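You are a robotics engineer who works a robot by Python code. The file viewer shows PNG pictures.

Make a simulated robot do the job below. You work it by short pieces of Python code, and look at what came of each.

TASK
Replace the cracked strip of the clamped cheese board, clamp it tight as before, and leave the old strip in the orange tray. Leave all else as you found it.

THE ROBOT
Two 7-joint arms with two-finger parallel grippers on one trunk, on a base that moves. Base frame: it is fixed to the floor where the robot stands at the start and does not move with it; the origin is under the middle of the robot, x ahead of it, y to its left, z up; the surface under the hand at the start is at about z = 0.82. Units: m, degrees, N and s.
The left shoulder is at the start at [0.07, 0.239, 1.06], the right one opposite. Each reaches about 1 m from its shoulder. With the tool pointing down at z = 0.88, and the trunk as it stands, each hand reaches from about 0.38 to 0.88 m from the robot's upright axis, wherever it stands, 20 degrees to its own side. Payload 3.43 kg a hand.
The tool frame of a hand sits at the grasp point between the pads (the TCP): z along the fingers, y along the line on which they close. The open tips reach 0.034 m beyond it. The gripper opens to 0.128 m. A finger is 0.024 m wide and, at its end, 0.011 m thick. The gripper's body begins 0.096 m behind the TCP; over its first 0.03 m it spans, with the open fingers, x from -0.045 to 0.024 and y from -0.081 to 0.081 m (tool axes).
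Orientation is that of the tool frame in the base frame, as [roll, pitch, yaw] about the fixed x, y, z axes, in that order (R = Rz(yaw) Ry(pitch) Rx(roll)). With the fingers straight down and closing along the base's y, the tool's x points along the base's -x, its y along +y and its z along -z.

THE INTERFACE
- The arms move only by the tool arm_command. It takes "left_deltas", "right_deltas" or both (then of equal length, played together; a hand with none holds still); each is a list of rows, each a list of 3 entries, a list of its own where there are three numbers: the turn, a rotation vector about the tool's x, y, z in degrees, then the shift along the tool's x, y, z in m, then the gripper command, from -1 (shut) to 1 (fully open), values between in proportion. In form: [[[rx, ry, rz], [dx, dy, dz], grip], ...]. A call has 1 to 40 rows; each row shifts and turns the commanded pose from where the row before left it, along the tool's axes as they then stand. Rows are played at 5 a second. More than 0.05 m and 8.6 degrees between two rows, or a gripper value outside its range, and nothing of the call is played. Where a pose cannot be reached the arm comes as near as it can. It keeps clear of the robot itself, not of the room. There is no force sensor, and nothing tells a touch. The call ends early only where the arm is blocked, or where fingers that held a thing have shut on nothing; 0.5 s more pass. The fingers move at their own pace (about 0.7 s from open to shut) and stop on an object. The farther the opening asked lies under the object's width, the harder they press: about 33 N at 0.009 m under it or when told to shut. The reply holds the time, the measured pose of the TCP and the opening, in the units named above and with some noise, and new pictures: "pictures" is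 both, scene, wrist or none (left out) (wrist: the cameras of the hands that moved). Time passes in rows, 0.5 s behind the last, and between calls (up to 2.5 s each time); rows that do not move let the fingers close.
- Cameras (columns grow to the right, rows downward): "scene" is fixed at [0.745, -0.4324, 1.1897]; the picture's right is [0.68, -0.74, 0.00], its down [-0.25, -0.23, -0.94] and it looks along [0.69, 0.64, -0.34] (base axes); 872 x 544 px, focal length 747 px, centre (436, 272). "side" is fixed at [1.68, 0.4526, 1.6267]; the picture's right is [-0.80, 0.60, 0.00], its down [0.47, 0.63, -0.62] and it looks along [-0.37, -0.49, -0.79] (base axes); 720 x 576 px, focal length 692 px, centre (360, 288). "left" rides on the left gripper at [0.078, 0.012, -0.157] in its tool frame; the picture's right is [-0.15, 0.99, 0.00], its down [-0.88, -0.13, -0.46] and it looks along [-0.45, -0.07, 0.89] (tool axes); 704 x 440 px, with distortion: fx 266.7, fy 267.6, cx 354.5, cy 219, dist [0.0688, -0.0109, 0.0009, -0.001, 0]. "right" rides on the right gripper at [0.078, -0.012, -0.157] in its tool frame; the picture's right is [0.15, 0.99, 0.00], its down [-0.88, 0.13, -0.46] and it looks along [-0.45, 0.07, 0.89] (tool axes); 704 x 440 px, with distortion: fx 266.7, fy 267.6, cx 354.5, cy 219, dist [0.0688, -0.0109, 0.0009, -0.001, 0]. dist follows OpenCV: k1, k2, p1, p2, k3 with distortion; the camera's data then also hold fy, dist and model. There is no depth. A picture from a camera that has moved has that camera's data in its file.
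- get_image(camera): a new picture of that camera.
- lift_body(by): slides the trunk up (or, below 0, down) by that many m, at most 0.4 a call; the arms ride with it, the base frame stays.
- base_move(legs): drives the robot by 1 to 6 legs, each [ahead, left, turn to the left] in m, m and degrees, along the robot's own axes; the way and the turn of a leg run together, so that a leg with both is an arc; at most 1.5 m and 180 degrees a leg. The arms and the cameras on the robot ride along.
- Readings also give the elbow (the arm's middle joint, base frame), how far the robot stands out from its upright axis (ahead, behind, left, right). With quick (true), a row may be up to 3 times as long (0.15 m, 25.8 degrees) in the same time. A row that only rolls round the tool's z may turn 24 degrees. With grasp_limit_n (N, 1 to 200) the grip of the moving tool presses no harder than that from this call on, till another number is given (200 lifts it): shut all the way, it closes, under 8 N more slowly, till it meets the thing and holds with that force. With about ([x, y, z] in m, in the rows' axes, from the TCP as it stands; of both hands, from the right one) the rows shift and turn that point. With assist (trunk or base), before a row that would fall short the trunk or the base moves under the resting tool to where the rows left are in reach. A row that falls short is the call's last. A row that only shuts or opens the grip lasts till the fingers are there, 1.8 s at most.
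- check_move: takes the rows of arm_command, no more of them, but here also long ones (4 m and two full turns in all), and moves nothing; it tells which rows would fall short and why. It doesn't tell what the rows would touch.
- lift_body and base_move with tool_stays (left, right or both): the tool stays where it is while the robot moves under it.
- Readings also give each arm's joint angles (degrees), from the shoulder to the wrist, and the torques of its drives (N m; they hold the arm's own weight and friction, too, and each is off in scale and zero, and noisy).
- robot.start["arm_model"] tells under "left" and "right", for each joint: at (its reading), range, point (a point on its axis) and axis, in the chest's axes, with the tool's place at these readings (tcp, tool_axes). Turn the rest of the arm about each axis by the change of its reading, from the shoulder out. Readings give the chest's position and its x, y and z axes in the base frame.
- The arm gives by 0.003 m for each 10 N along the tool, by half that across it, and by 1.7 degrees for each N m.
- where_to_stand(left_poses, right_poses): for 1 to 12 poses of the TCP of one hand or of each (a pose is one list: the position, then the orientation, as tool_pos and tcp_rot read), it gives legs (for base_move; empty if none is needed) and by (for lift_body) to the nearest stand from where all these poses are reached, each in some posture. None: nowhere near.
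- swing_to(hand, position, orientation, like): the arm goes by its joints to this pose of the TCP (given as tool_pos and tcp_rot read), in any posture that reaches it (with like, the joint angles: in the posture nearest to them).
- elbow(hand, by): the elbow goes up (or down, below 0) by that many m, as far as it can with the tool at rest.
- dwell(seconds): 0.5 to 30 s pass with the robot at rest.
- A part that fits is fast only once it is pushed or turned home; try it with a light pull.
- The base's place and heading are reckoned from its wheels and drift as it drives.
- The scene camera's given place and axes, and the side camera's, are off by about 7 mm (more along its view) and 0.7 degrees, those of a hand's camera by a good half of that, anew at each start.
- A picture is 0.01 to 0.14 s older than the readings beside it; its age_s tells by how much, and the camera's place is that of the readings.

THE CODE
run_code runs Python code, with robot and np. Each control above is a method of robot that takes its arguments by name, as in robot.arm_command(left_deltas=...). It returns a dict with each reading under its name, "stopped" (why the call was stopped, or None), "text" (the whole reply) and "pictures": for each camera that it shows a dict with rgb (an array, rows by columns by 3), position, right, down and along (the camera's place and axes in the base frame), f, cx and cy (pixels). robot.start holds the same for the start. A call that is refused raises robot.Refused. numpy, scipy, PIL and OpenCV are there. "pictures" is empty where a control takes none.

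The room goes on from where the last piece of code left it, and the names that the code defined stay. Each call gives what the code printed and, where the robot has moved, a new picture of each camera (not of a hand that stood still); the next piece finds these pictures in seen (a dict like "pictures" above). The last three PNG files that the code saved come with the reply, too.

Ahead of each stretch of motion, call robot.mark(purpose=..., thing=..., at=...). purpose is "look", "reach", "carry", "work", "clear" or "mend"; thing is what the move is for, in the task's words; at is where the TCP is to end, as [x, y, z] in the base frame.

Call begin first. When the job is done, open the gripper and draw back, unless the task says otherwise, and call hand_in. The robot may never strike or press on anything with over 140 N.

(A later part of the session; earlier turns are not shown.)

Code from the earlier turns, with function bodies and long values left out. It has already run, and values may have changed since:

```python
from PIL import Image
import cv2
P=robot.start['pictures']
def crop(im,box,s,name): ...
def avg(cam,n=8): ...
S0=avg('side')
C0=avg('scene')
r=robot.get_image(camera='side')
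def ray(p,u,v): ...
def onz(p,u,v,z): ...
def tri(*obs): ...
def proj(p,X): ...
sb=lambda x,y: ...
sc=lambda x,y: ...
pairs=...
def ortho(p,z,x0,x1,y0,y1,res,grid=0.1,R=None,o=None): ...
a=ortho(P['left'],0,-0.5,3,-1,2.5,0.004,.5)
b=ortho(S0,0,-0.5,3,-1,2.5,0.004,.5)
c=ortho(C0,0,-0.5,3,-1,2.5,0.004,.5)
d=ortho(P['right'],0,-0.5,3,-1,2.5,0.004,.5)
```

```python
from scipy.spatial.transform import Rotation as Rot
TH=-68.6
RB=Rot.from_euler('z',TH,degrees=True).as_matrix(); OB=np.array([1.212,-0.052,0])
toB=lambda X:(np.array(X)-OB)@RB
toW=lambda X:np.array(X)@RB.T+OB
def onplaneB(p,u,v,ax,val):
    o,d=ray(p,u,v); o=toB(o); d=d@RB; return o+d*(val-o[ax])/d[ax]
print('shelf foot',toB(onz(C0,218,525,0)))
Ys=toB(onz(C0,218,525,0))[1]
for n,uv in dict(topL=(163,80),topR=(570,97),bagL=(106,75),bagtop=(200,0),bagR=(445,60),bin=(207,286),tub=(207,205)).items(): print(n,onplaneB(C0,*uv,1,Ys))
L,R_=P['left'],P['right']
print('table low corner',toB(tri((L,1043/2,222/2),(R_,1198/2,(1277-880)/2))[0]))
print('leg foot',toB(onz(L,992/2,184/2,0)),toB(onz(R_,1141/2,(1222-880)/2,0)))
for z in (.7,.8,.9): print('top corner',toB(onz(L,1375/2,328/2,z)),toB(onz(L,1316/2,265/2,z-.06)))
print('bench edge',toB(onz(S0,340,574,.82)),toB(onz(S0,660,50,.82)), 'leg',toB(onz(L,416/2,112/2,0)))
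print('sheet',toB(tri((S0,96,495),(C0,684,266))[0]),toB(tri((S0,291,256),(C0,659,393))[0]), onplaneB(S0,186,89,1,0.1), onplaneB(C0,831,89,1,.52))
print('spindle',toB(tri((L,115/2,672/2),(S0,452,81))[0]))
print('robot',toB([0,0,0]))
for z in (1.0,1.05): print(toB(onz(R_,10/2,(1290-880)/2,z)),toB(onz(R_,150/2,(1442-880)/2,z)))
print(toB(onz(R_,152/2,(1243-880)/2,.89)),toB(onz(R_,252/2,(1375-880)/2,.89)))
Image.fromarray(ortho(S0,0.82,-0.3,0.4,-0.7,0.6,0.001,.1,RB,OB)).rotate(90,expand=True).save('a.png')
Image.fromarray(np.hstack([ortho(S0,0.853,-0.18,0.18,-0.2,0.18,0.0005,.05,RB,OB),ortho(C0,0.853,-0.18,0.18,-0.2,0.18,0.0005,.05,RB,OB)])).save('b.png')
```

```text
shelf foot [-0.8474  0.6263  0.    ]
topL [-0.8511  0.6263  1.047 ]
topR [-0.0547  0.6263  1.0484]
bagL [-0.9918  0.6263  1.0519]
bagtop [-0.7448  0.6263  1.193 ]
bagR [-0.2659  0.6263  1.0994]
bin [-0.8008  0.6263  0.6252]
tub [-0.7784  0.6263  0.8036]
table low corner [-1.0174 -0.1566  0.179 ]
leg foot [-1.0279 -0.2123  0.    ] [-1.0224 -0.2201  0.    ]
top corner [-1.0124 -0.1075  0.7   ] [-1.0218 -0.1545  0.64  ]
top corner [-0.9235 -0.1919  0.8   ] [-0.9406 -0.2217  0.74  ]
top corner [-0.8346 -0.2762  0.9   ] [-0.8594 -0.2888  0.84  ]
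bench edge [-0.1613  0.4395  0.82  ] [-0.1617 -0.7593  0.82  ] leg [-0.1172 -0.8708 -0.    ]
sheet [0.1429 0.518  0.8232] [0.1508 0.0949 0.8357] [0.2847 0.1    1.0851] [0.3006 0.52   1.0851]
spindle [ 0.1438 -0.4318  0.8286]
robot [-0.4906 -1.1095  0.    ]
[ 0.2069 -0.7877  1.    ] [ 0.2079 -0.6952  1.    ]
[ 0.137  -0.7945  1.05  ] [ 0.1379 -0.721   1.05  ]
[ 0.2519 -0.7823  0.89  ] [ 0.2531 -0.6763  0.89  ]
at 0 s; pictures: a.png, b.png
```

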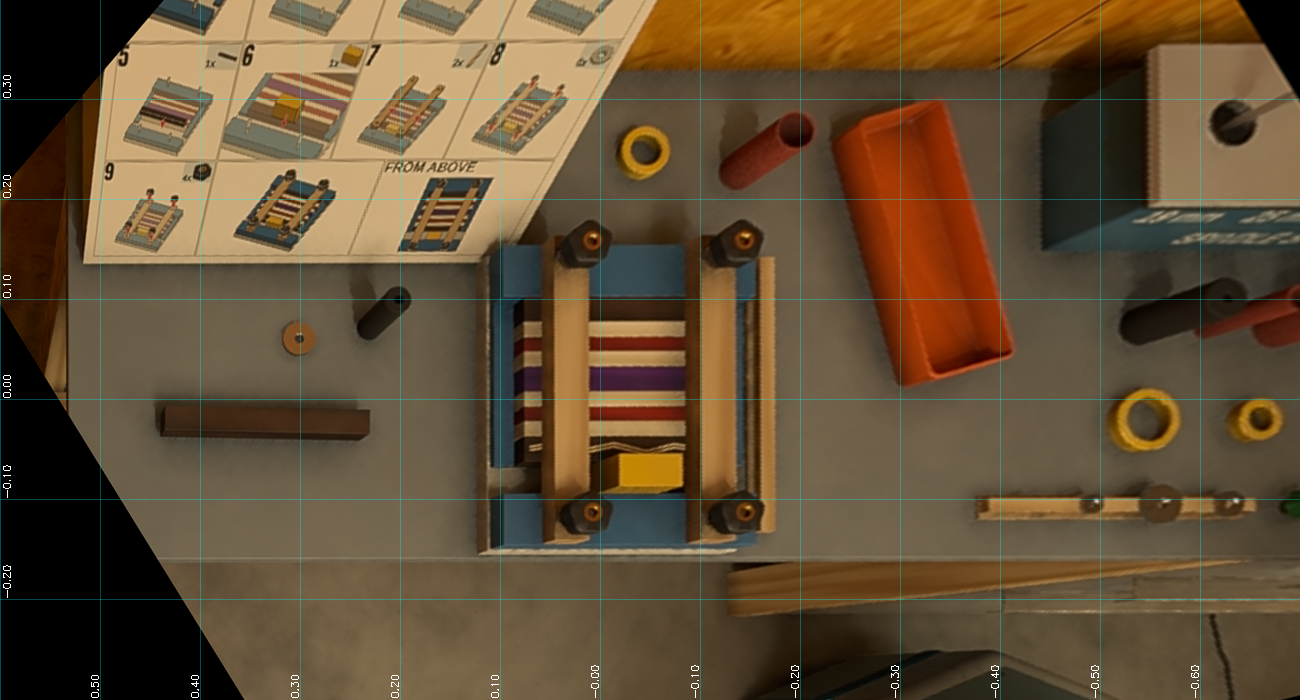

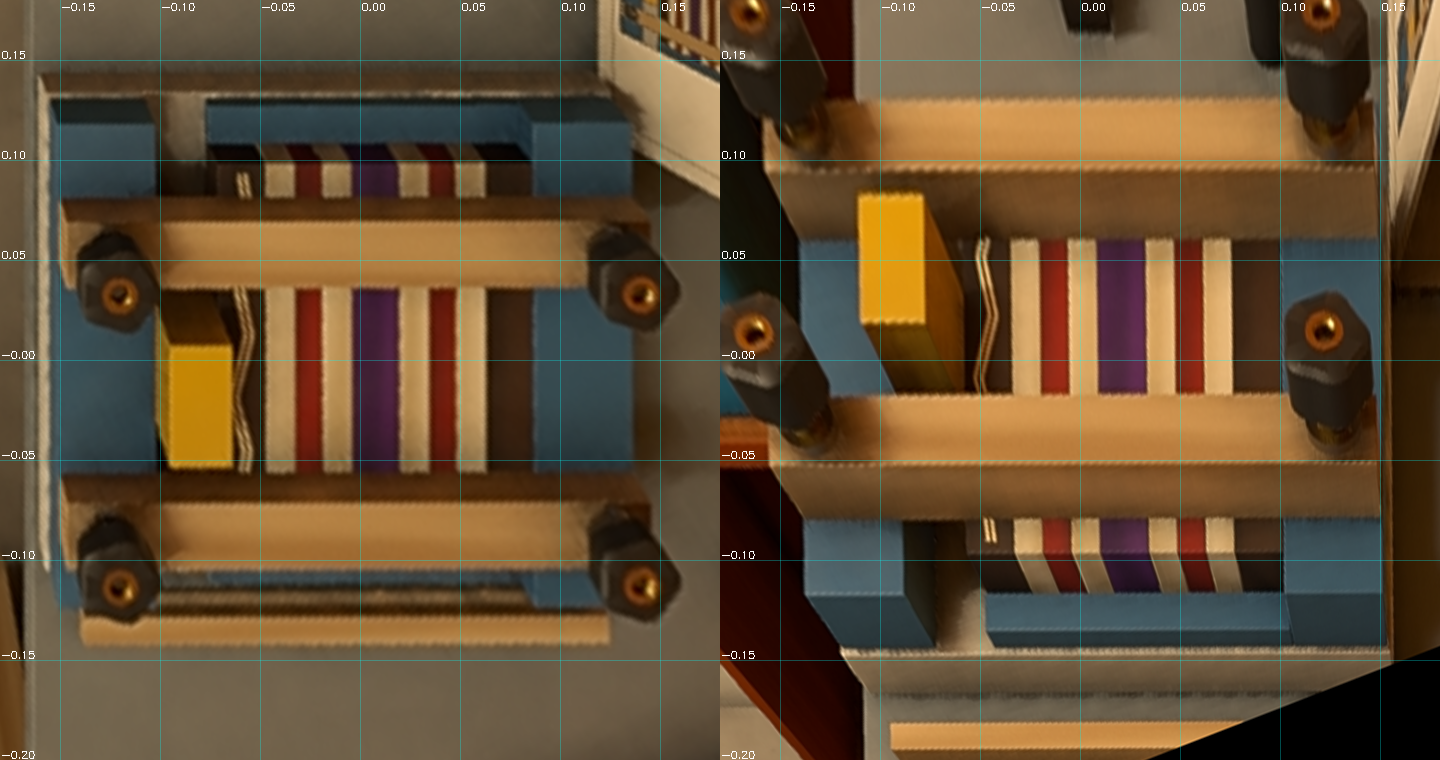

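```python
from scipy.optimize import least_squares
AM=robot.start['arm_model']
def fk(h,q):
    m=AM[h]; R=np.eye(3); t=np.zeros(3); pts=[]
    for i in range(7):
        p=np.array(m['point'][i]); a=np.array(m['axis'][i]); a=a/np.linalg.norm(a)
        pts.append(R@p+t)
        Ri=Rot.from_rotvec(a*np.radians(q[i]-m['at'][i])).as_matrix()
        t=R@(p-Ri@p)+t; R=R@Ri
    return R@np.array(m['tcp'])+t, R@np.array(m['tool_axes']).T, np.array(pts)
DOWN=np.diag([-1.,1,-1])
def Rz(a): return Rot.from_euler('z',a,degrees=True).as_matrix()
def ik(h,p,R,q0):
    rg=np.array(AM[h]['range'])
    def f(q):
        P_,R2,_=fk(h,q); return np.r_[(P_-p)*100,Rot.from_matrix(R2@R.T).as_rotvec()*30,(q-q0)*0.002]
    s=least_squares(f,np.clip(q0,rg[:,0]+1,rg[:,1]-1),bounds=(rg[:,0],rg[:,1])); return s.x,np.abs(s.fun[:6]).max()
np.set_printoptions(linewidth=200)
for H in (1.06,1.28):
  st=np.array([-0.60,-0.06,H]); print(H)
  for h,p,yaw in [('left',[-.124,.068,.915],0),('left',[.124,.068,.915],0),('left',[-.015,.42,.86],90),('left',[-.09,.12,.87],90),('right',[-.124,-.068,.915],0),('right',[.124,-.068,.915],0),('right',[-.09,-.33,.87],90),('right',[.06,-.34,.87],0)]:
    q,e=ik(h,np.array(p)-st,Rz(yaw)@DOWN,np.array(AM[h]['at'])); print(h,p,yaw,q.round(),round(e,3),fk(h,q)[2][3]+st)
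```

```text
1.06
left [-0.124, 0.068, 0.915] 0 [ 91.  34. -75. 122. -81. 102. -91.] 0.0 [-0.1629  0.3949  1.0738]
left [0.124, 0.068, 0.915] 0 [  93.   20.  -80.   68.  -92.  101. -132.] 0.001 [-0.1207  0.2925  1.0869]
left [-0.015, 0.42, 0.86] 90 [ 85.  65. -78.  94. -91.  98. -61.] 0.0 [-0.3225  0.5529  1.0502]
left [-0.09, 0.12, 0.87] 90 [ 86.  41. -78. 119. -87. 100. -12.] 0.001 [-0.191   0.4373  1.0467]
right [-0.124, -0.068, 0.915] 0 [ 92.  18. -78. 114. -83. 100. -83.] 0.0 [-0.1174 -0.4     1.0868]
right [0.124, -0.068, 0.915] 0 [  95.    6.  -85.   57.  -88.   98. -128.] 0.001 [-0.1071 -0.3107  1.1057]
right [-0.09, -0.33, 0.87] 90 [  77.   43.  -63.  132.  -89.  115. -172.] 6.452 [-0.2083 -0.573   1.001 ]
right [0.06, -0.34, 0.87] 0 [  89.   42.  -82.   88.  -91.   98. -133.] 0.0 [-0.1927 -0.5601  1.0603]
1.28
left [-0.124, 0.068, 0.915] 0 [  68.   35.  -84.  120. -109.   93.  -96.] 0.001 [-0.1912  0.3994  1.145 ]
left [0.124, 0.068, 0.915] 0 [  77.   19.  -86.   66. -101.   85. -133.] 0.001 [-0.1292  0.289   1.1887]
left [-0.015, 0.42, 0.86] 90 [  65.   61.  -82.   87. -102.   76.  -63.] 0.001 [-0.3189  0.5385  1.1852]
left [-0.09, 0.12, 0.87] 90 [  56.   39.  -73.  113. -116.   95.  -21.] 0.001 [-0.2365  0.4245  1.0915]
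right [-0.124, -0.068, 0.915] 0 [  72.   19.  -90.  112. -108.   91.  -87.] 0.0 [-0.1375 -0.4059  1.1548]
right [0.124, -0.068, 0.915] 0 [  80.    5.  -92.   55.  -97.   82. -129.] 0.001 [-0.1117 -0.3049  1.2031]
right [-0.09, -0.33, 0.87] 90 [ 105.   34. -147.  121. -115.   45. -172.] 3.438 [-0.1754 -0.5248  1.3517]
right [0.06, -0.34, 0.87] 0 [  73.   39.  -90.   83. -102.   78. -136.] 0.0 [-0.1973 -0.5465  1.1806]
at 0 s; pictures: none, as the robot has not moved
```

```python
def leg(p0,h0,p1,h1):
    d=np.array(p1[:2])-np.array(p0[:2]); th=np.radians(h1-h0)
    v=Rz(-(h0+h1)/2)[:2,:2]@d
    if abs(th)>1e-6: v=v*(th/2)/np.sin(th/2)
    return [float(v[0]),float(v[1]),float(h1-h0)]
mid=toW([-0.545,-0.55,0]); end=toW([-0.60,-0.08,0])
robot.mark(purpose='reach',thing='clamped cheese board',at=[float(x) for x in toW([-0.02,0.18,1.27])])
r=robot.lift_body(by=0.22); print(r['text'])
s=r['robot x, y, heading']; l=leg(s,s[2],mid,-28); print(l,mid)
r=robot.base_move(legs=[l]); print(r['text'])
```

```text
time: 3.3
left_tool_pos: [0.5834, 0.2626, 1.2695]
left_tcp_rot: [-179.9, -0.1, 180.0]
left_gripper_width: 0.128
left_joint angles: [101.8, 42.3, -70.9, 97.1, -77.0, 115.3, -120.8]
left_joint torques: [26.39, -0.58, 9.35, -1.11, 0.09, 0.1, -0.13]
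left_elbow: [0.3973, 0.503, 1.3588]
right_tool_pos: [0.4764, -0.2144, 1.3066]
right_tcp_rot: [-179.9, -0.2, 179.9]
right_gripper_width: 0.1279
right_joint angles: [107.0, 41.9, -67.0, 113.0, -62.7, 115.1, -100.0]
right_joint torques: [20.7, -3.43, 8.2, -2.0, 0.37, 0.15, 0.13]
right_elbow: [0.3899, -0.5034, 1.3901]
trunk travel left (down, up): [-0.76, 0.18]
robot x, y, heading: [0.0006, -0.0029, 0.2]
stands out: [0.642, 0.299, 0.588, 0.583]
chest position: [0.0044, 0.0004, 1.2783]
chest axes: [[1.0, 0.0, -0.0042], [0.0, 1.0, -0.0001], [0.0042, 0.0001, 1.0]]
[0.4282222542279655, 0.3740878021516463, -28.2] [0.5011 0.2547 0.    ]
time: 6.4
left_tool_pos: [1.1449, 0.2052, 1.2679]
left_tcp_rot: [-180.0, -0.1, 151.7]
left_gripper_width: 0.128
left_joint angles: [101.9, 42.5, -70.8, 97.4, -76.7, 115.4, -120.5]
left_joint torques: [25.9, -0.48, 9.01, -0.6, 0.08, 0.01, -0.1]
left_elbow: [1.0967, 0.5055, 1.3573]
right_tool_pos: [0.8226, -0.1637, 1.3088]
right_tcp_rot: [-180.0, -0.2, 151.7]
right_gripper_width: 0.1279
right_joint angles: [107.2, 41.9, -66.9, 113.2, -62.5, 115.1, -99.7]
right_joint torques: [20.14, -2.08, 7.87, -1.97, 0.42, 0.16, 0.18]
right_elbow: [0.6061, -0.379, 1.3887]
trunk travel left (down, up): [-0.758, 0.182]
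robot x, y, heading: [0.4996, 0.2527, -28.5]
stands out: [0.642, 0.299, 0.591, 0.581]
chest position: [0.5115, 0.2467, 1.2772]
chest axes: [[0.8801, -0.4748, -0.0064], [0.4748, 0.8801, -0.0016], [0.0064, -0.0016, 1.0]]
at 6 s; pictures: scene, right, left, side
```

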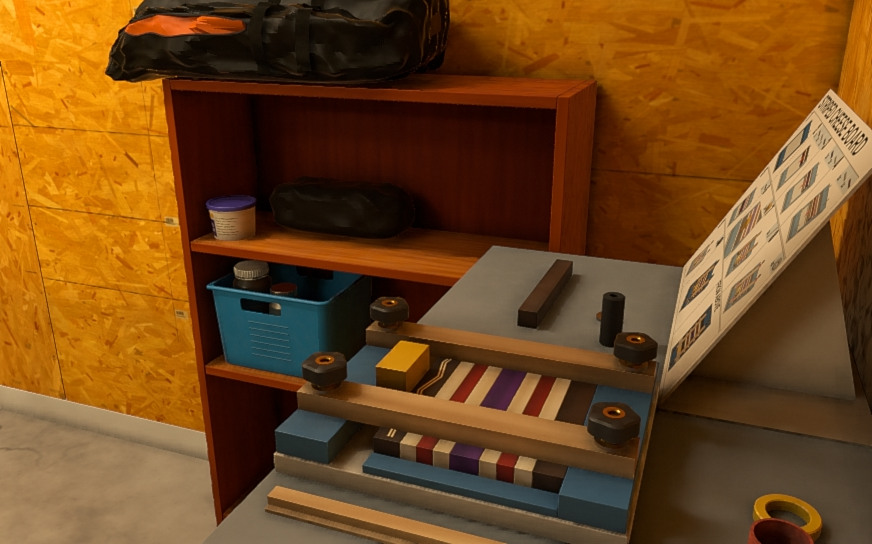

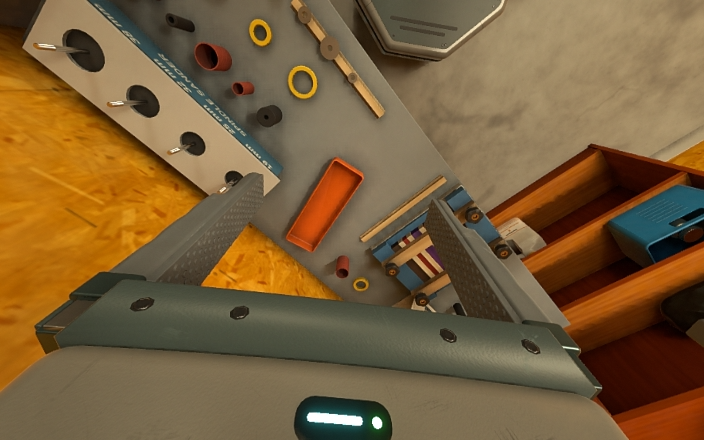

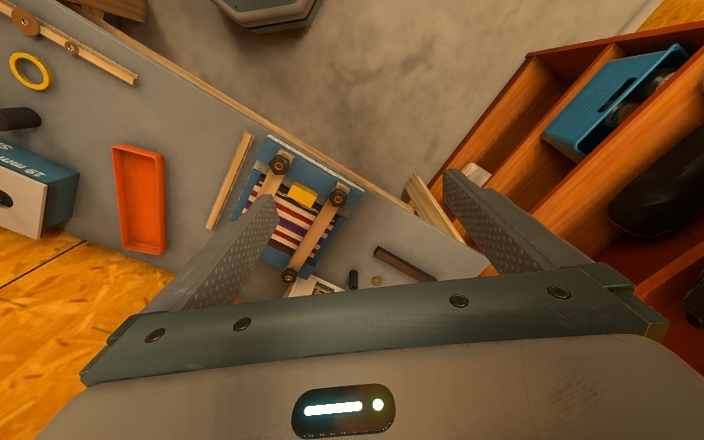

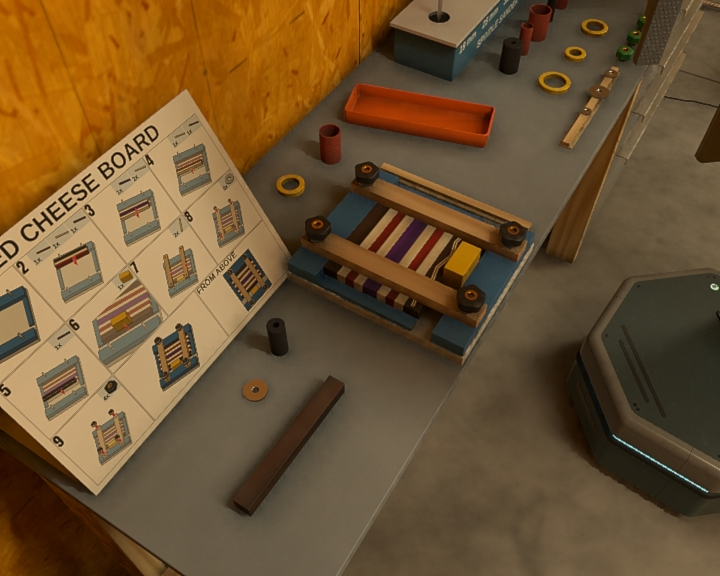

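```python
M1=dict(seen)
s=r['robot x, y, heading']; l=leg(s,s[2],end,TH); print(l,end)
r=robot.base_move(legs=[l]); print(r['text'])
```

```text
[0.11115900785122296, 0.47240183738937014, -40.099999999999994] [0.9186 0.4774 0.    ]
time: 9.5
left_tool_pos: [1.3782, 0.0295, 1.2714]
left_tcp_rot: [179.8, 0.0, 111.4]
left_gripper_width: 0.128
left_joint angles: [101.9, 42.4, -70.9, 97.2, -76.9, 115.3, -120.7]
left_joint torques: [25.06, -0.44, 8.58, -1.41, -0.06, -0.02, -0.15]
left_elbow: [1.5385, 0.2911, 1.359]
right_tool_pos: [0.8937, -0.045, 1.3099]
right_tcp_rot: [-179.9, 0.0, 111.5]
right_gripper_width: 0.1279
right_joint angles: [107.1, 41.9, -66.9, 113.0, -62.6, 115.2, -99.9]
right_joint torques: [19.31, -3.98, 6.61, -2.37, 0.32, 0.05, 0.23]
right_elbow: [0.5942, -0.0727, 1.3893]
trunk travel left (down, up): [-0.758, 0.182]
robot x, y, heading: [0.9199, 0.477, -68.6]
stands out: [0.639, 0.299, 0.587, 0.585]
chest position: [0.9233, 0.4716, 1.2771]
chest axes: [[0.3661, -0.9306, -0.0034], [0.9306, 0.3661, 0.0011], [0.0002, -0.0036, 1.0]]
at 9 s; pictures: scene, right, left, side
```

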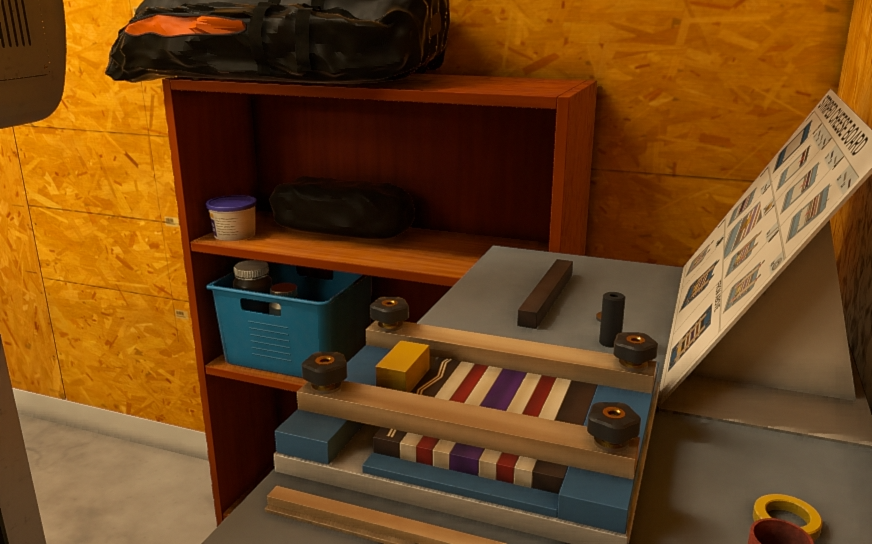

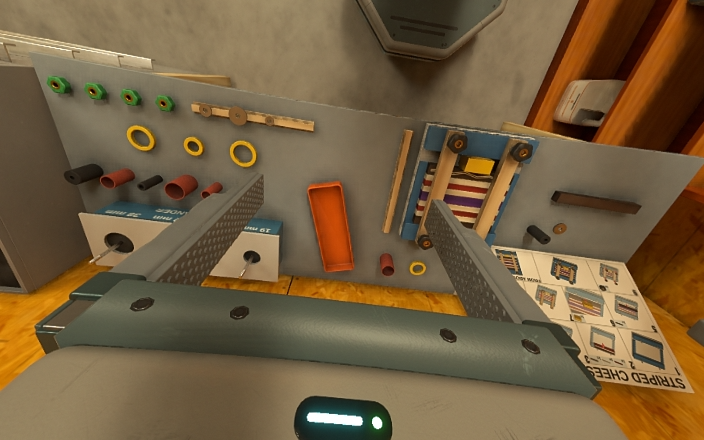

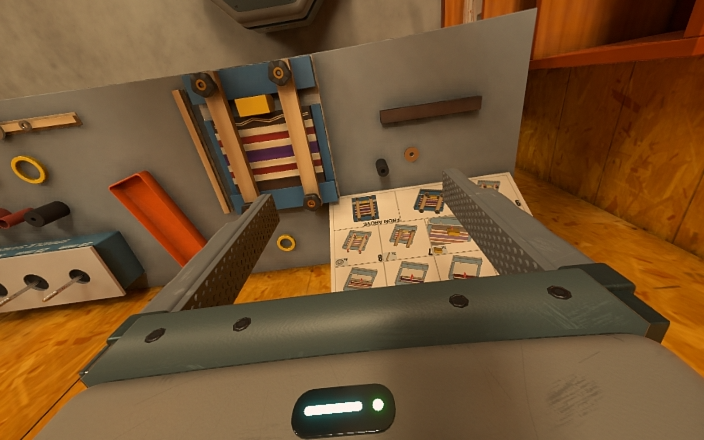

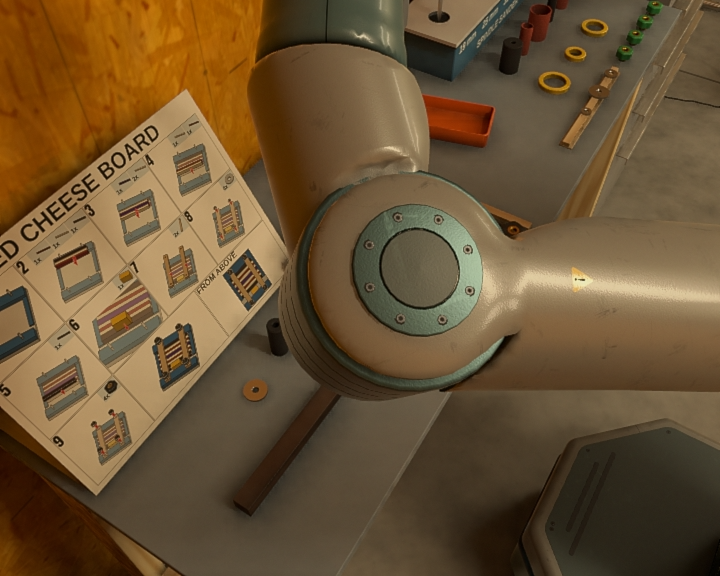

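```python
def avg(cam,n=8,verbose=False):
    ims=[];ps=[];Rs=[]
    for i in range(n):
        r=robot.get_image(camera=cam); p=r['pictures'][cam]; ims.append(p['rgb'].astype(np.float32)); ps.append(p['position']); Rs.append(np.stack([p['right'],p['down'],p['along']],1))
    p=dict(p); p['rgb']=np.clip(np.mean(ims,0)+.5,0,255).astype(np.uint8)
    RR=Rot.from_matrix(np.array(Rs)); M=RR.mean()
    if verbose: print(r.keys(),np.std(ps,0),np.degrees(np.std((RR*M.inv()).as_rotvec(),0)))
    M=M.as_matrix(); p['position']=np.mean(ps,0); p['right'],p['down'],p['along']=M.T; p['cam']=cam
    return p
L1=avg('left',12,True); R1=avg('right',12,True)
S0['cam']='side';C0['cam']='scene'
for h,p in (('left',L1),('right',R1)):
    Rt=Rot.from_euler('xyz',r[h+'_tcp_rot'],degrees=True).as_matrix()
    print(h,Rt.T@(p['position']-r[h+'_tool_pos']),Rt.T@p['right'],Rt.T@p['down'],Rt.T@p['along'])
    Rt=Rot.from_euler('xyz',robot.start[h+'_tcp_rot'],degrees=True).as_matrix();p=P[h]
    print(h,Rt.T@(p['position']-robot.start[h+'_tool_pos']),Rt.T@p['right'],Rt.T@p['down'],Rt.T@p['along'])
crop(L1['rgb'],(160,40,500,260),4,'a.png'); crop(R1['rgb'],(370,110,660,290),4,'b.png')
```

```text
dict_keys(['stopped', 'text', 'taken', 'pictures']) [0. 0. 0.] [0. 0. 0.]
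dict_keys(['stopped', 'text', 'taken', 'pictures']) [0. 0. 0.] [0. 0. 0.]
left [ 0.0763  0.0127 -0.1573] [-0.1445  0.9895  0.0015] [-0.8811 -0.128  -0.4553] [-0.4503 -0.0671  0.8903]
left [ 0.0761  0.0124 -0.1576] [-0.1462  0.9893 -0.0016] [-0.88   -0.1307 -0.4566] [-0.452  -0.0654  0.8896]
right [ 0.0769 -0.0117 -0.1568] [ 0.1452  0.9894 -0.0039] [-0.8816  0.1276 -0.4544] [-0.4491  0.0694  0.8908]
right [ 0.0787 -0.0125 -0.1565] [ 0.1468  0.9891 -0.0005] [-0.8794  0.1303 -0.4579] [-0.4529  0.0677  0.889 ]
at 9 s; pictures: a.png, b.png
```

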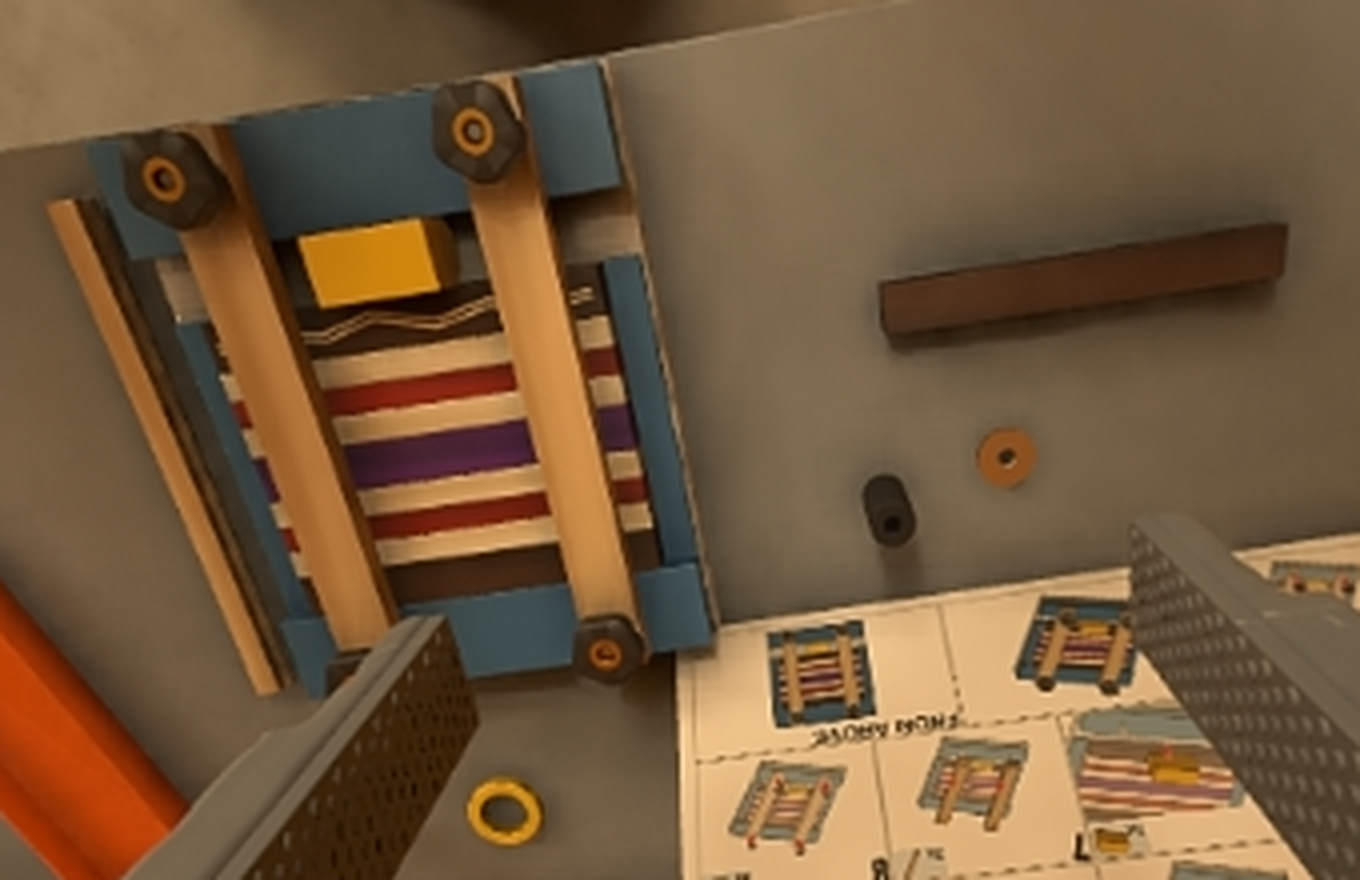

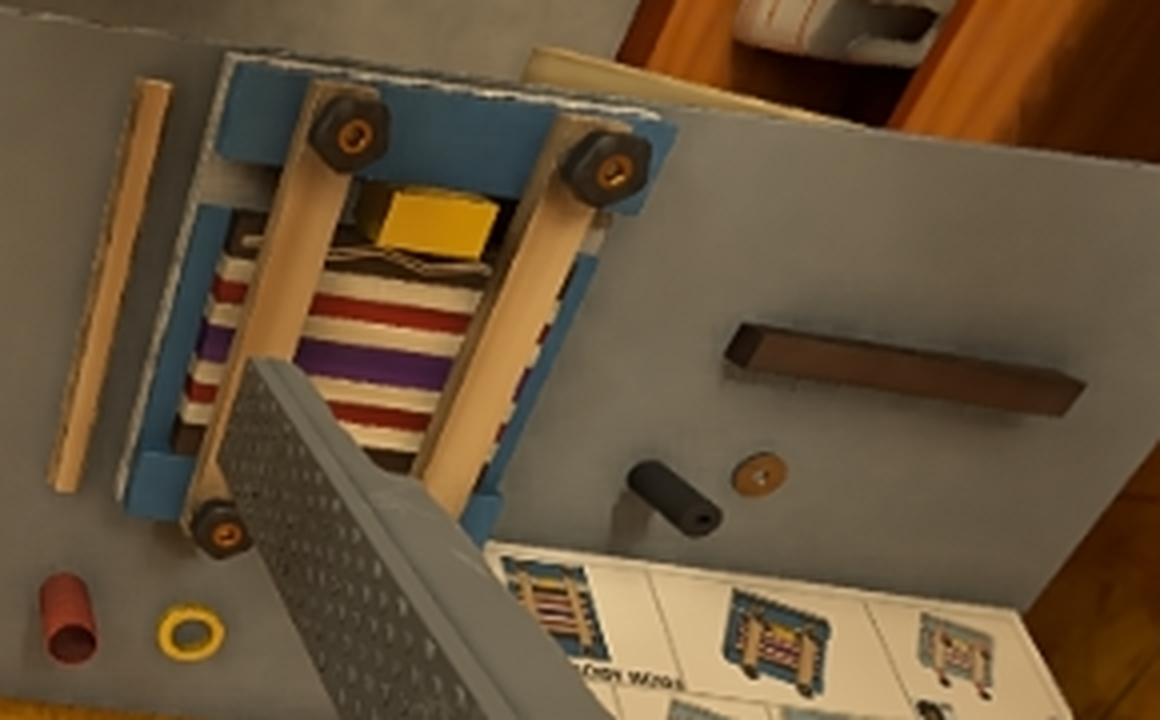

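```python
la=lambda x,y:(160+x/4,40+y/4); rb=lambda x,y:(370+x/4,110+y/4)
for k,a,b in [('FR',la(163,179),rb(354,136)),('FL',la(473,131),rb(616,172)),('w',la(298,236),rb(398,188)),('w',la(421,218),rb(499,203)),('w',la(441,290),rb(479,261)),('w',la(320,308),rb(379,246)),('wash',la(1006,457),rb(760,474)),('drum',la(892,523),rb(703,518)),('ring',la(505,810),rb(190,633)),('st',la(881,284),rb(757,324)),('st',la(1288,223),rb(1087,384))]:
    X,e=tri((L1,*a),(R1,*b)); print(k,toB(X),e[0])
LOG=[]
CMD={}
def meas(r,h):
    return toB(r[h+'_tool_pos']), RB.T@Rot.from_euler('xyz',r[h+'_tcp_rot'],degrees=True).as_matrix()
for h in ('left','right'):
    p,R=meas(r,h); CMD[h]=dict(p=p,R=R,g=1.0); print(h,p,R)
def log(r,pics):
    for h in ('left','right'):
        if h in pics:
            p=pics[h]; Rt=Rot.from_euler('xyz',r[h+'_tcp_rot'],degrees=True).as_matrix()
            LOG.append((h,Rt.T@(p['position']-r[h+'_tool_pos']),Rt.T@np.stack([p['right'],p['down'],p['along']],1)))
log(robot.start,P); log(r,{'left':L1,'right':R1})
def orthoB(p,z,c,half,res,grid=0.01): 
    return ortho(p,z,c[0]-half,c[0]+half-1e-9,c[1]-half+1e-9,c[1]+half,res,grid,RB,OB)
ims=[]
for uv in (sb(905,696),sb(1096,404),sb(212,377),sb(434,128)):
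    c=toB(onz(S0,*uv,0.896)); ims.append(np.clip(orthoB(S0,0.893,c,0.035,0.0002,0)*2.0,0,255).astype(np.uint8))
ims2=[]
for p,uv in ((L1,la(473,131)),(R1,rb(354,136)),(L1,la(606,653)),(R1,rb(226,535))):
    c=toB(onz(p,*uv,0.896)); ims2.append(np.clip(orthoB(p,0.893,c,0.035,0.0002,0)*2.0,0,255).astype(np.uint8))
Image.fromarray(np.vstack([np.hstack(ims),np.hstack(ims2)])).save('a.png')
```

```text
FR [-0.1174 -0.0706  0.891 ] 0.00211203197353508
FL [-0.1181  0.0683  0.8934] 0.002292540341540678
w [-0.0898 -0.0294  0.8706] 0.0011912671163749214
w [-0.0894  0.0288  0.8694] 0.001627777034658013
w [-0.0577  0.0292  0.8721] 0.002503975711090526
w [-0.0581 -0.0296  0.8732] 0.001889173792004264
wash [0.0774 0.3068 0.807 ] 0.0016334138607827639
drum [0.0882 0.234  0.8651] 0.0015981971420705459
ring [ 0.2665 -0.0414  0.8103] 0.001610394495218316
st [-0.0268  0.2435  0.8174] 0.0008571425364345452
st [-0.0218  0.4461  0.8286] 0.003168140231524138
left [-0.0152  0.1845  1.2714] [[-1.     -0.      0.    ]
 [ 0.      1.      0.0035]
 [ 0.      0.0035 -1.    ]]
right [-0.1227 -0.2938  1.3099] [[-1.     -0.0017  0.    ]
 [-0.0017  1.     -0.0017]
 [ 0.     -0.0017 -1.    ]]
at 9 s; pictures: a.png
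```

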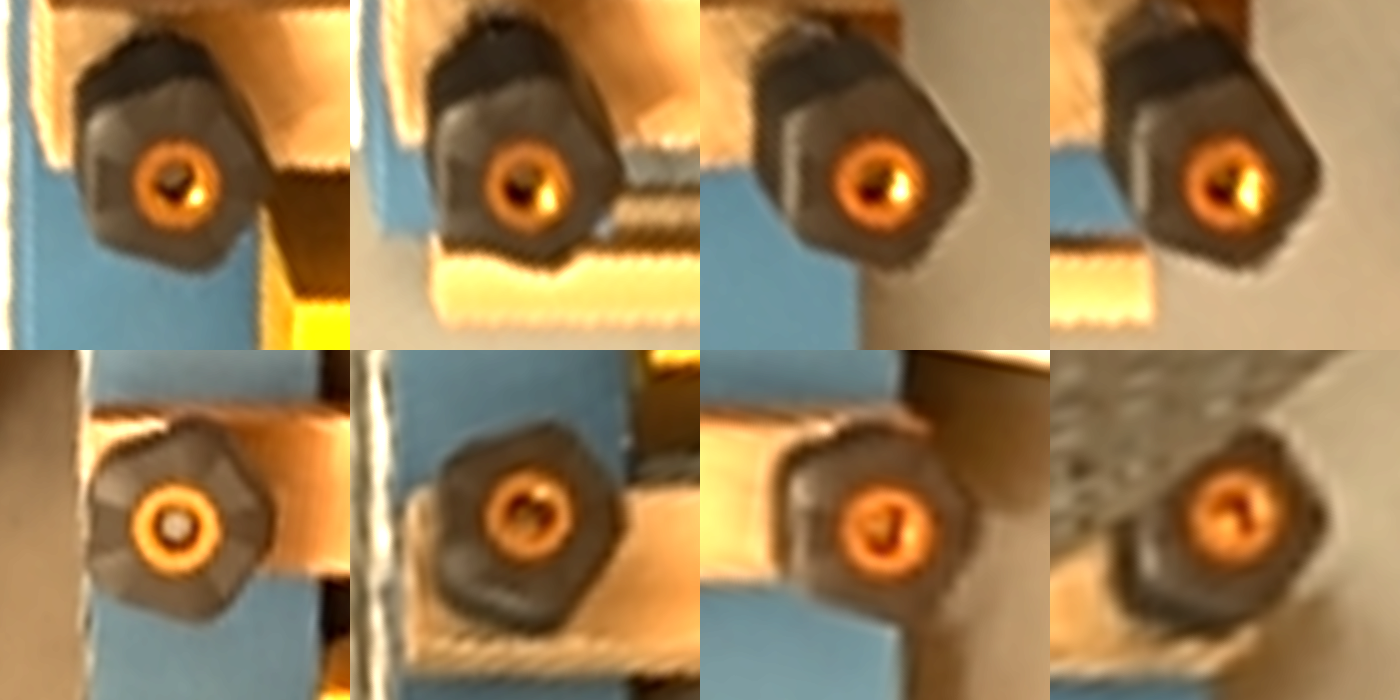

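```python
def yawof(R): 
    M=R@DOWN.T; return np.degrees(np.arctan2(M[1,0],M[0,0]))
def Rof(yaw,tilt=(0,0)):
    return Rot.from_rotvec(np.radians([tilt[0],tilt[1],0])).as_matrix()@Rz(yaw)@DOWN
for h in CMD:
    c=CMD[h]; c['yaw']=yawof(c['R']); c['tilt']=np.degrees(Rot.from_matrix(c['R']@Rof(c['yaw']).T).as_rotvec())[:2]
from scipy.interpolate import PchipInterpolator
def state(h):
    c=CMD[h]; return np.r_[c['p'],c['yaw'],c['tilt'],c['g']]
def G(w): return float(np.clip(w/0.064-1,-1,1))
def path(h,wps,v=0.04,w=8.0,n=None,ease=True,s0=None):
    "wps: dicts with p / dp, yaw, tilt, o (opening). smooth path through them -> states"
    S=[state(h) if s0 is None else s0]
    for q in wps:
        s=S[-1].copy()
        if 'p' in q: s[:3]=q['p']
        if 'dp' in q: s[:3]+=q['dp']
        if 'yaw' in q: s[3]=q['yaw']
        if 'tilt' in q: s[4:6]=q['tilt']
        if 'o' in q: s[6]=G(q['o'])
        S.append(s)
    S=np.array(S); vs=np.array([q.get('v',v) for q in wps]); D=np.diff(S,axis=0)
    T=np.r_[0,np.cumsum(np.maximum.reduce([np.linalg.norm(D[:,:3],axis=1)/vs,np.linalg.norm(D[:,3:6],axis=1)/w,np.abs(D[:,6])/0.6,np.full(len(D),.05)]))]
    f=PchipInterpolator(T,S); tt=np.linspace(0,T[-1],2001); X=f(tt); dX=np.diff(X,axis=0)
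    vv=vs[np.clip(np.searchsorted(T,tt[1:])-1,0,len(vs)-1)]
    c=np.r_[0,np.cumsum(np.maximum.reduce([np.linalg.norm(dX[:,:3],axis=1)/vv,np.linalg.norm(dX[:,3:6],axis=1)/w,np.abs(dX[:,6])/0.6])+1e-9)]
    N=n or max(1,int(np.ceil(c[-1]+(1.6 if ease else 0))))
    wt=np.ones(N)
    if ease and N>=4: wt[[0,-1]]=.4; wt[[1,-2]]=.8
    elif ease and N==3: wt[[0,-1]]=.6
    u=np.cumsum(wt)/wt.sum()
    return list(f(np.interp(u*c[-1],c,tt)))
def rows(h,states):
    s=state(h); out=[]
    for t in states:
        Ra,Rb=Rof(s[3],s[4:6]),Rof(t[3],t[4:6])
        rv=np.degrees(Rot.from_matrix(Ra.T@Rb).as_rotvec()); d=Ra.T@(t[:3]-s[:3])
        out.append([[round(float(x),5)+0.0 for x in rv],[round(float(x),7)+0.0 for x in d],float(np.clip(t[6],-1,1))]); s=t
    return out
def mount(h):
    L_=[l for l in LOG if l[0]==h]
    return np.mean([l[1] for l in L_],0),Rot.from_matrix(np.array([l[2] for l in L_])).mean().as_matrix()
def tcp_from_cam(h,p):
    t,Rm=mount(h); Rc=Rot.from_matrix(np.stack([p['right'],p['down'],p['along']],1)).as_matrix(); Rt=Rc@Rm.T
    return toB(p['position']-Rt@t),RB.T@Rt
HIST=[]
def report(r,hs):
    print('t',r['time'],'stopped',r['stopped'])
    for h in hs:
        c=CMD[h]; p,R=meas(r,h); Rc=Rof(c['yaw'],c['tilt'])
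        pic=r['pictures'].get(h) or robot.get_image(camera=h)['pictures'][h]
        log(r,{h:pic}); p2,R2=tcp_from_cam(h,pic)
        HIST.append((r['time'],h,state(h),p,R,{k:v for k,v in pic.items() if k!='rgb'},r[h+'_joint torques']))
        print(h,'cmd',c['p'],'yaw %.1f'%c['yaw'],'| err mm',((p-c['p'])*1e3).round(1),'cam',((p2-c['p'])*1e3).round(1),'| rot err',np.degrees(Rot.from_matrix(R@Rc.T).as_rotvec()).round(2),'cam',np.degrees(Rot.from_matrix(R2@Rc.T).as_rotvec()).round(2),'| w',r[h+'_gripper_width'])
        print('   q',r[h+'_joint angles'],'tq',r[h+'_joint torques'],'elbow',toB(r[h+'_elbow']).round(3))
def play(left=None,right=None,check=False,**kw):
    global r
    T={h:list(s) for h,s in (('left',left),('right',right)) if s is not None}
    N=max(len(s) for s in T.values()); assert N<=40,N
    for h in T: T[h]+= [T[h][-1]]*(N-len(T[h]))
    a={h+'_deltas':rows(h,T[h]) for h in T}
    if check: print(N,robot.check_move(**a)['text']); return
    r=robot.arm_command(**a,pictures='wrist',**kw)
    for h in T:
        s=T[h][-1]; CMD[h].update(p=s[:3].copy(),yaw=s[3],tilt=s[4:6].copy(),g=s[6])
    if r['stopped']: print(r['text'])
    report(r,T); return r
def mark(purpose,thing,p): robot.mark(purpose=purpose,thing=thing,at=[round(float(x),4) for x in toW(p)])
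K={'FL':np.array([-0.118,0.069]),'FR':np.array([-0.118,-0.069]),'BL':np.array([0.130,0.069]),'BR':np.array([0.130,-0.069])}
pr=path('right',[dict(p=[*K['FR'],0.965],yaw=-198,tilt=(0,0),o=0.062)])
pl=path('left',[dict(p=[*K['BL'],0.965],yaw=-18,tilt=(0,0),o=0.062)],n=len(pr))
play(pl,pr,check=True)
```

```text
27 every row is in reach
at 9 s; pictures: scene, side
```

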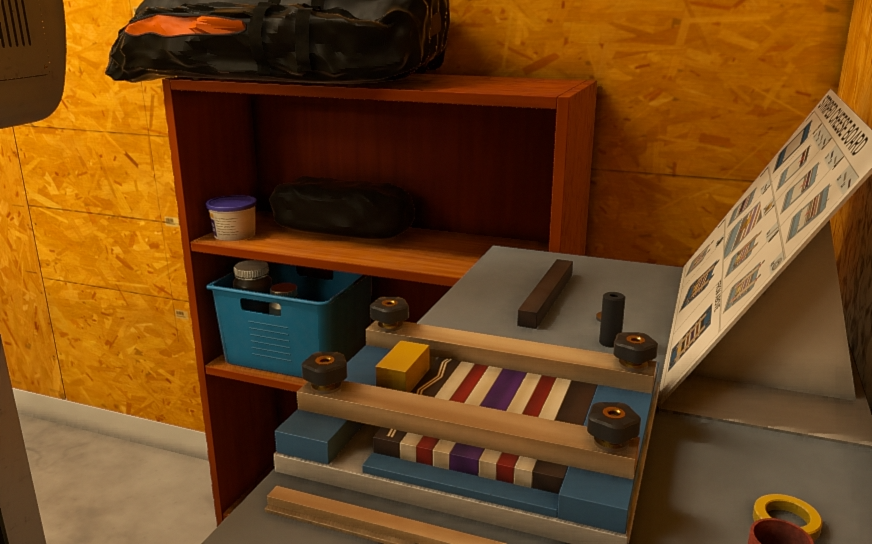

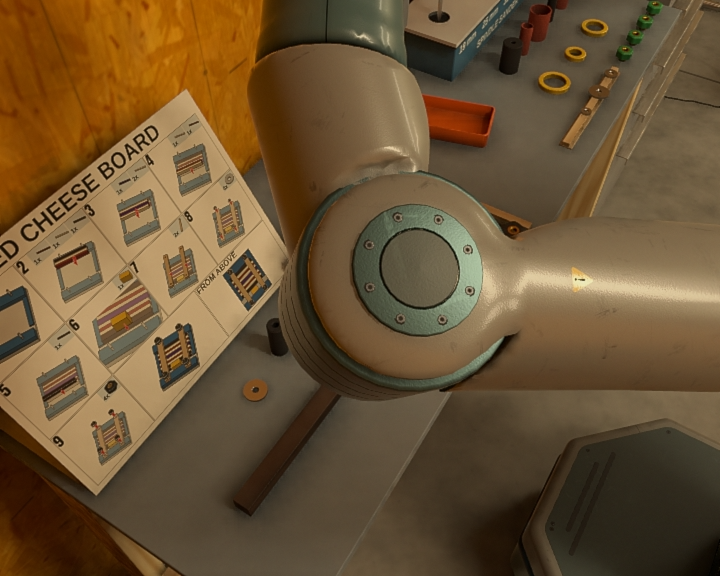

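```python
mark('reach','clamp knobs',[*K['BL'],0.965])
play(pl,pr)
L2=avg('left');R2=avg('right');C2=avg('scene');S2=avg('side')
Image.fromarray(L2['rgb']).resize((1408,880),Image.LANCZOS).save('a.png');Image.fromarray(R2['rgb']).resize((1408,880),Image.LANCZOS).save('b.png')
```

```text
t 16.1 stopped None
left cmd [0.13  0.069 0.965] yaw -18.0 | err mm [-0.9  0.4 -0.2] cam [-1.5  0.1  0.5] | rot err [-0.13 -0.06  0.3 ] cam [-0.14 -0.07  0.2 ] | w 0.0621
   q [86.3, 22.7, -95.4, 71.1, -91.2, 82.2, -149.2] tq [32.81, 1.76, 9.18, 0.68, 0.01, 0.08, -0.09] elbow [-0.118  0.297  1.25 ]
right cmd [-0.118 -0.069  0.965] yaw -198.0 | err mm [ 1.5  3.3 -0.3] cam [ 0.8  3.8 -0.6] | rot err [-0.13 -0.06 -0.1 ] cam [-0.08 -0.15 -0.1 ] | w 0.062
   q [97.5, 12.8, -111.1, 113.3, -91.2, 69.5, 117.5] tq [24.95, 0.32, 9.24, 0.82, 0.36, 0.21, 0.25] elbow [-0.106 -0.382  1.321]
at 16 s; pictures: scene, right, left, side, a.png, b.png
```

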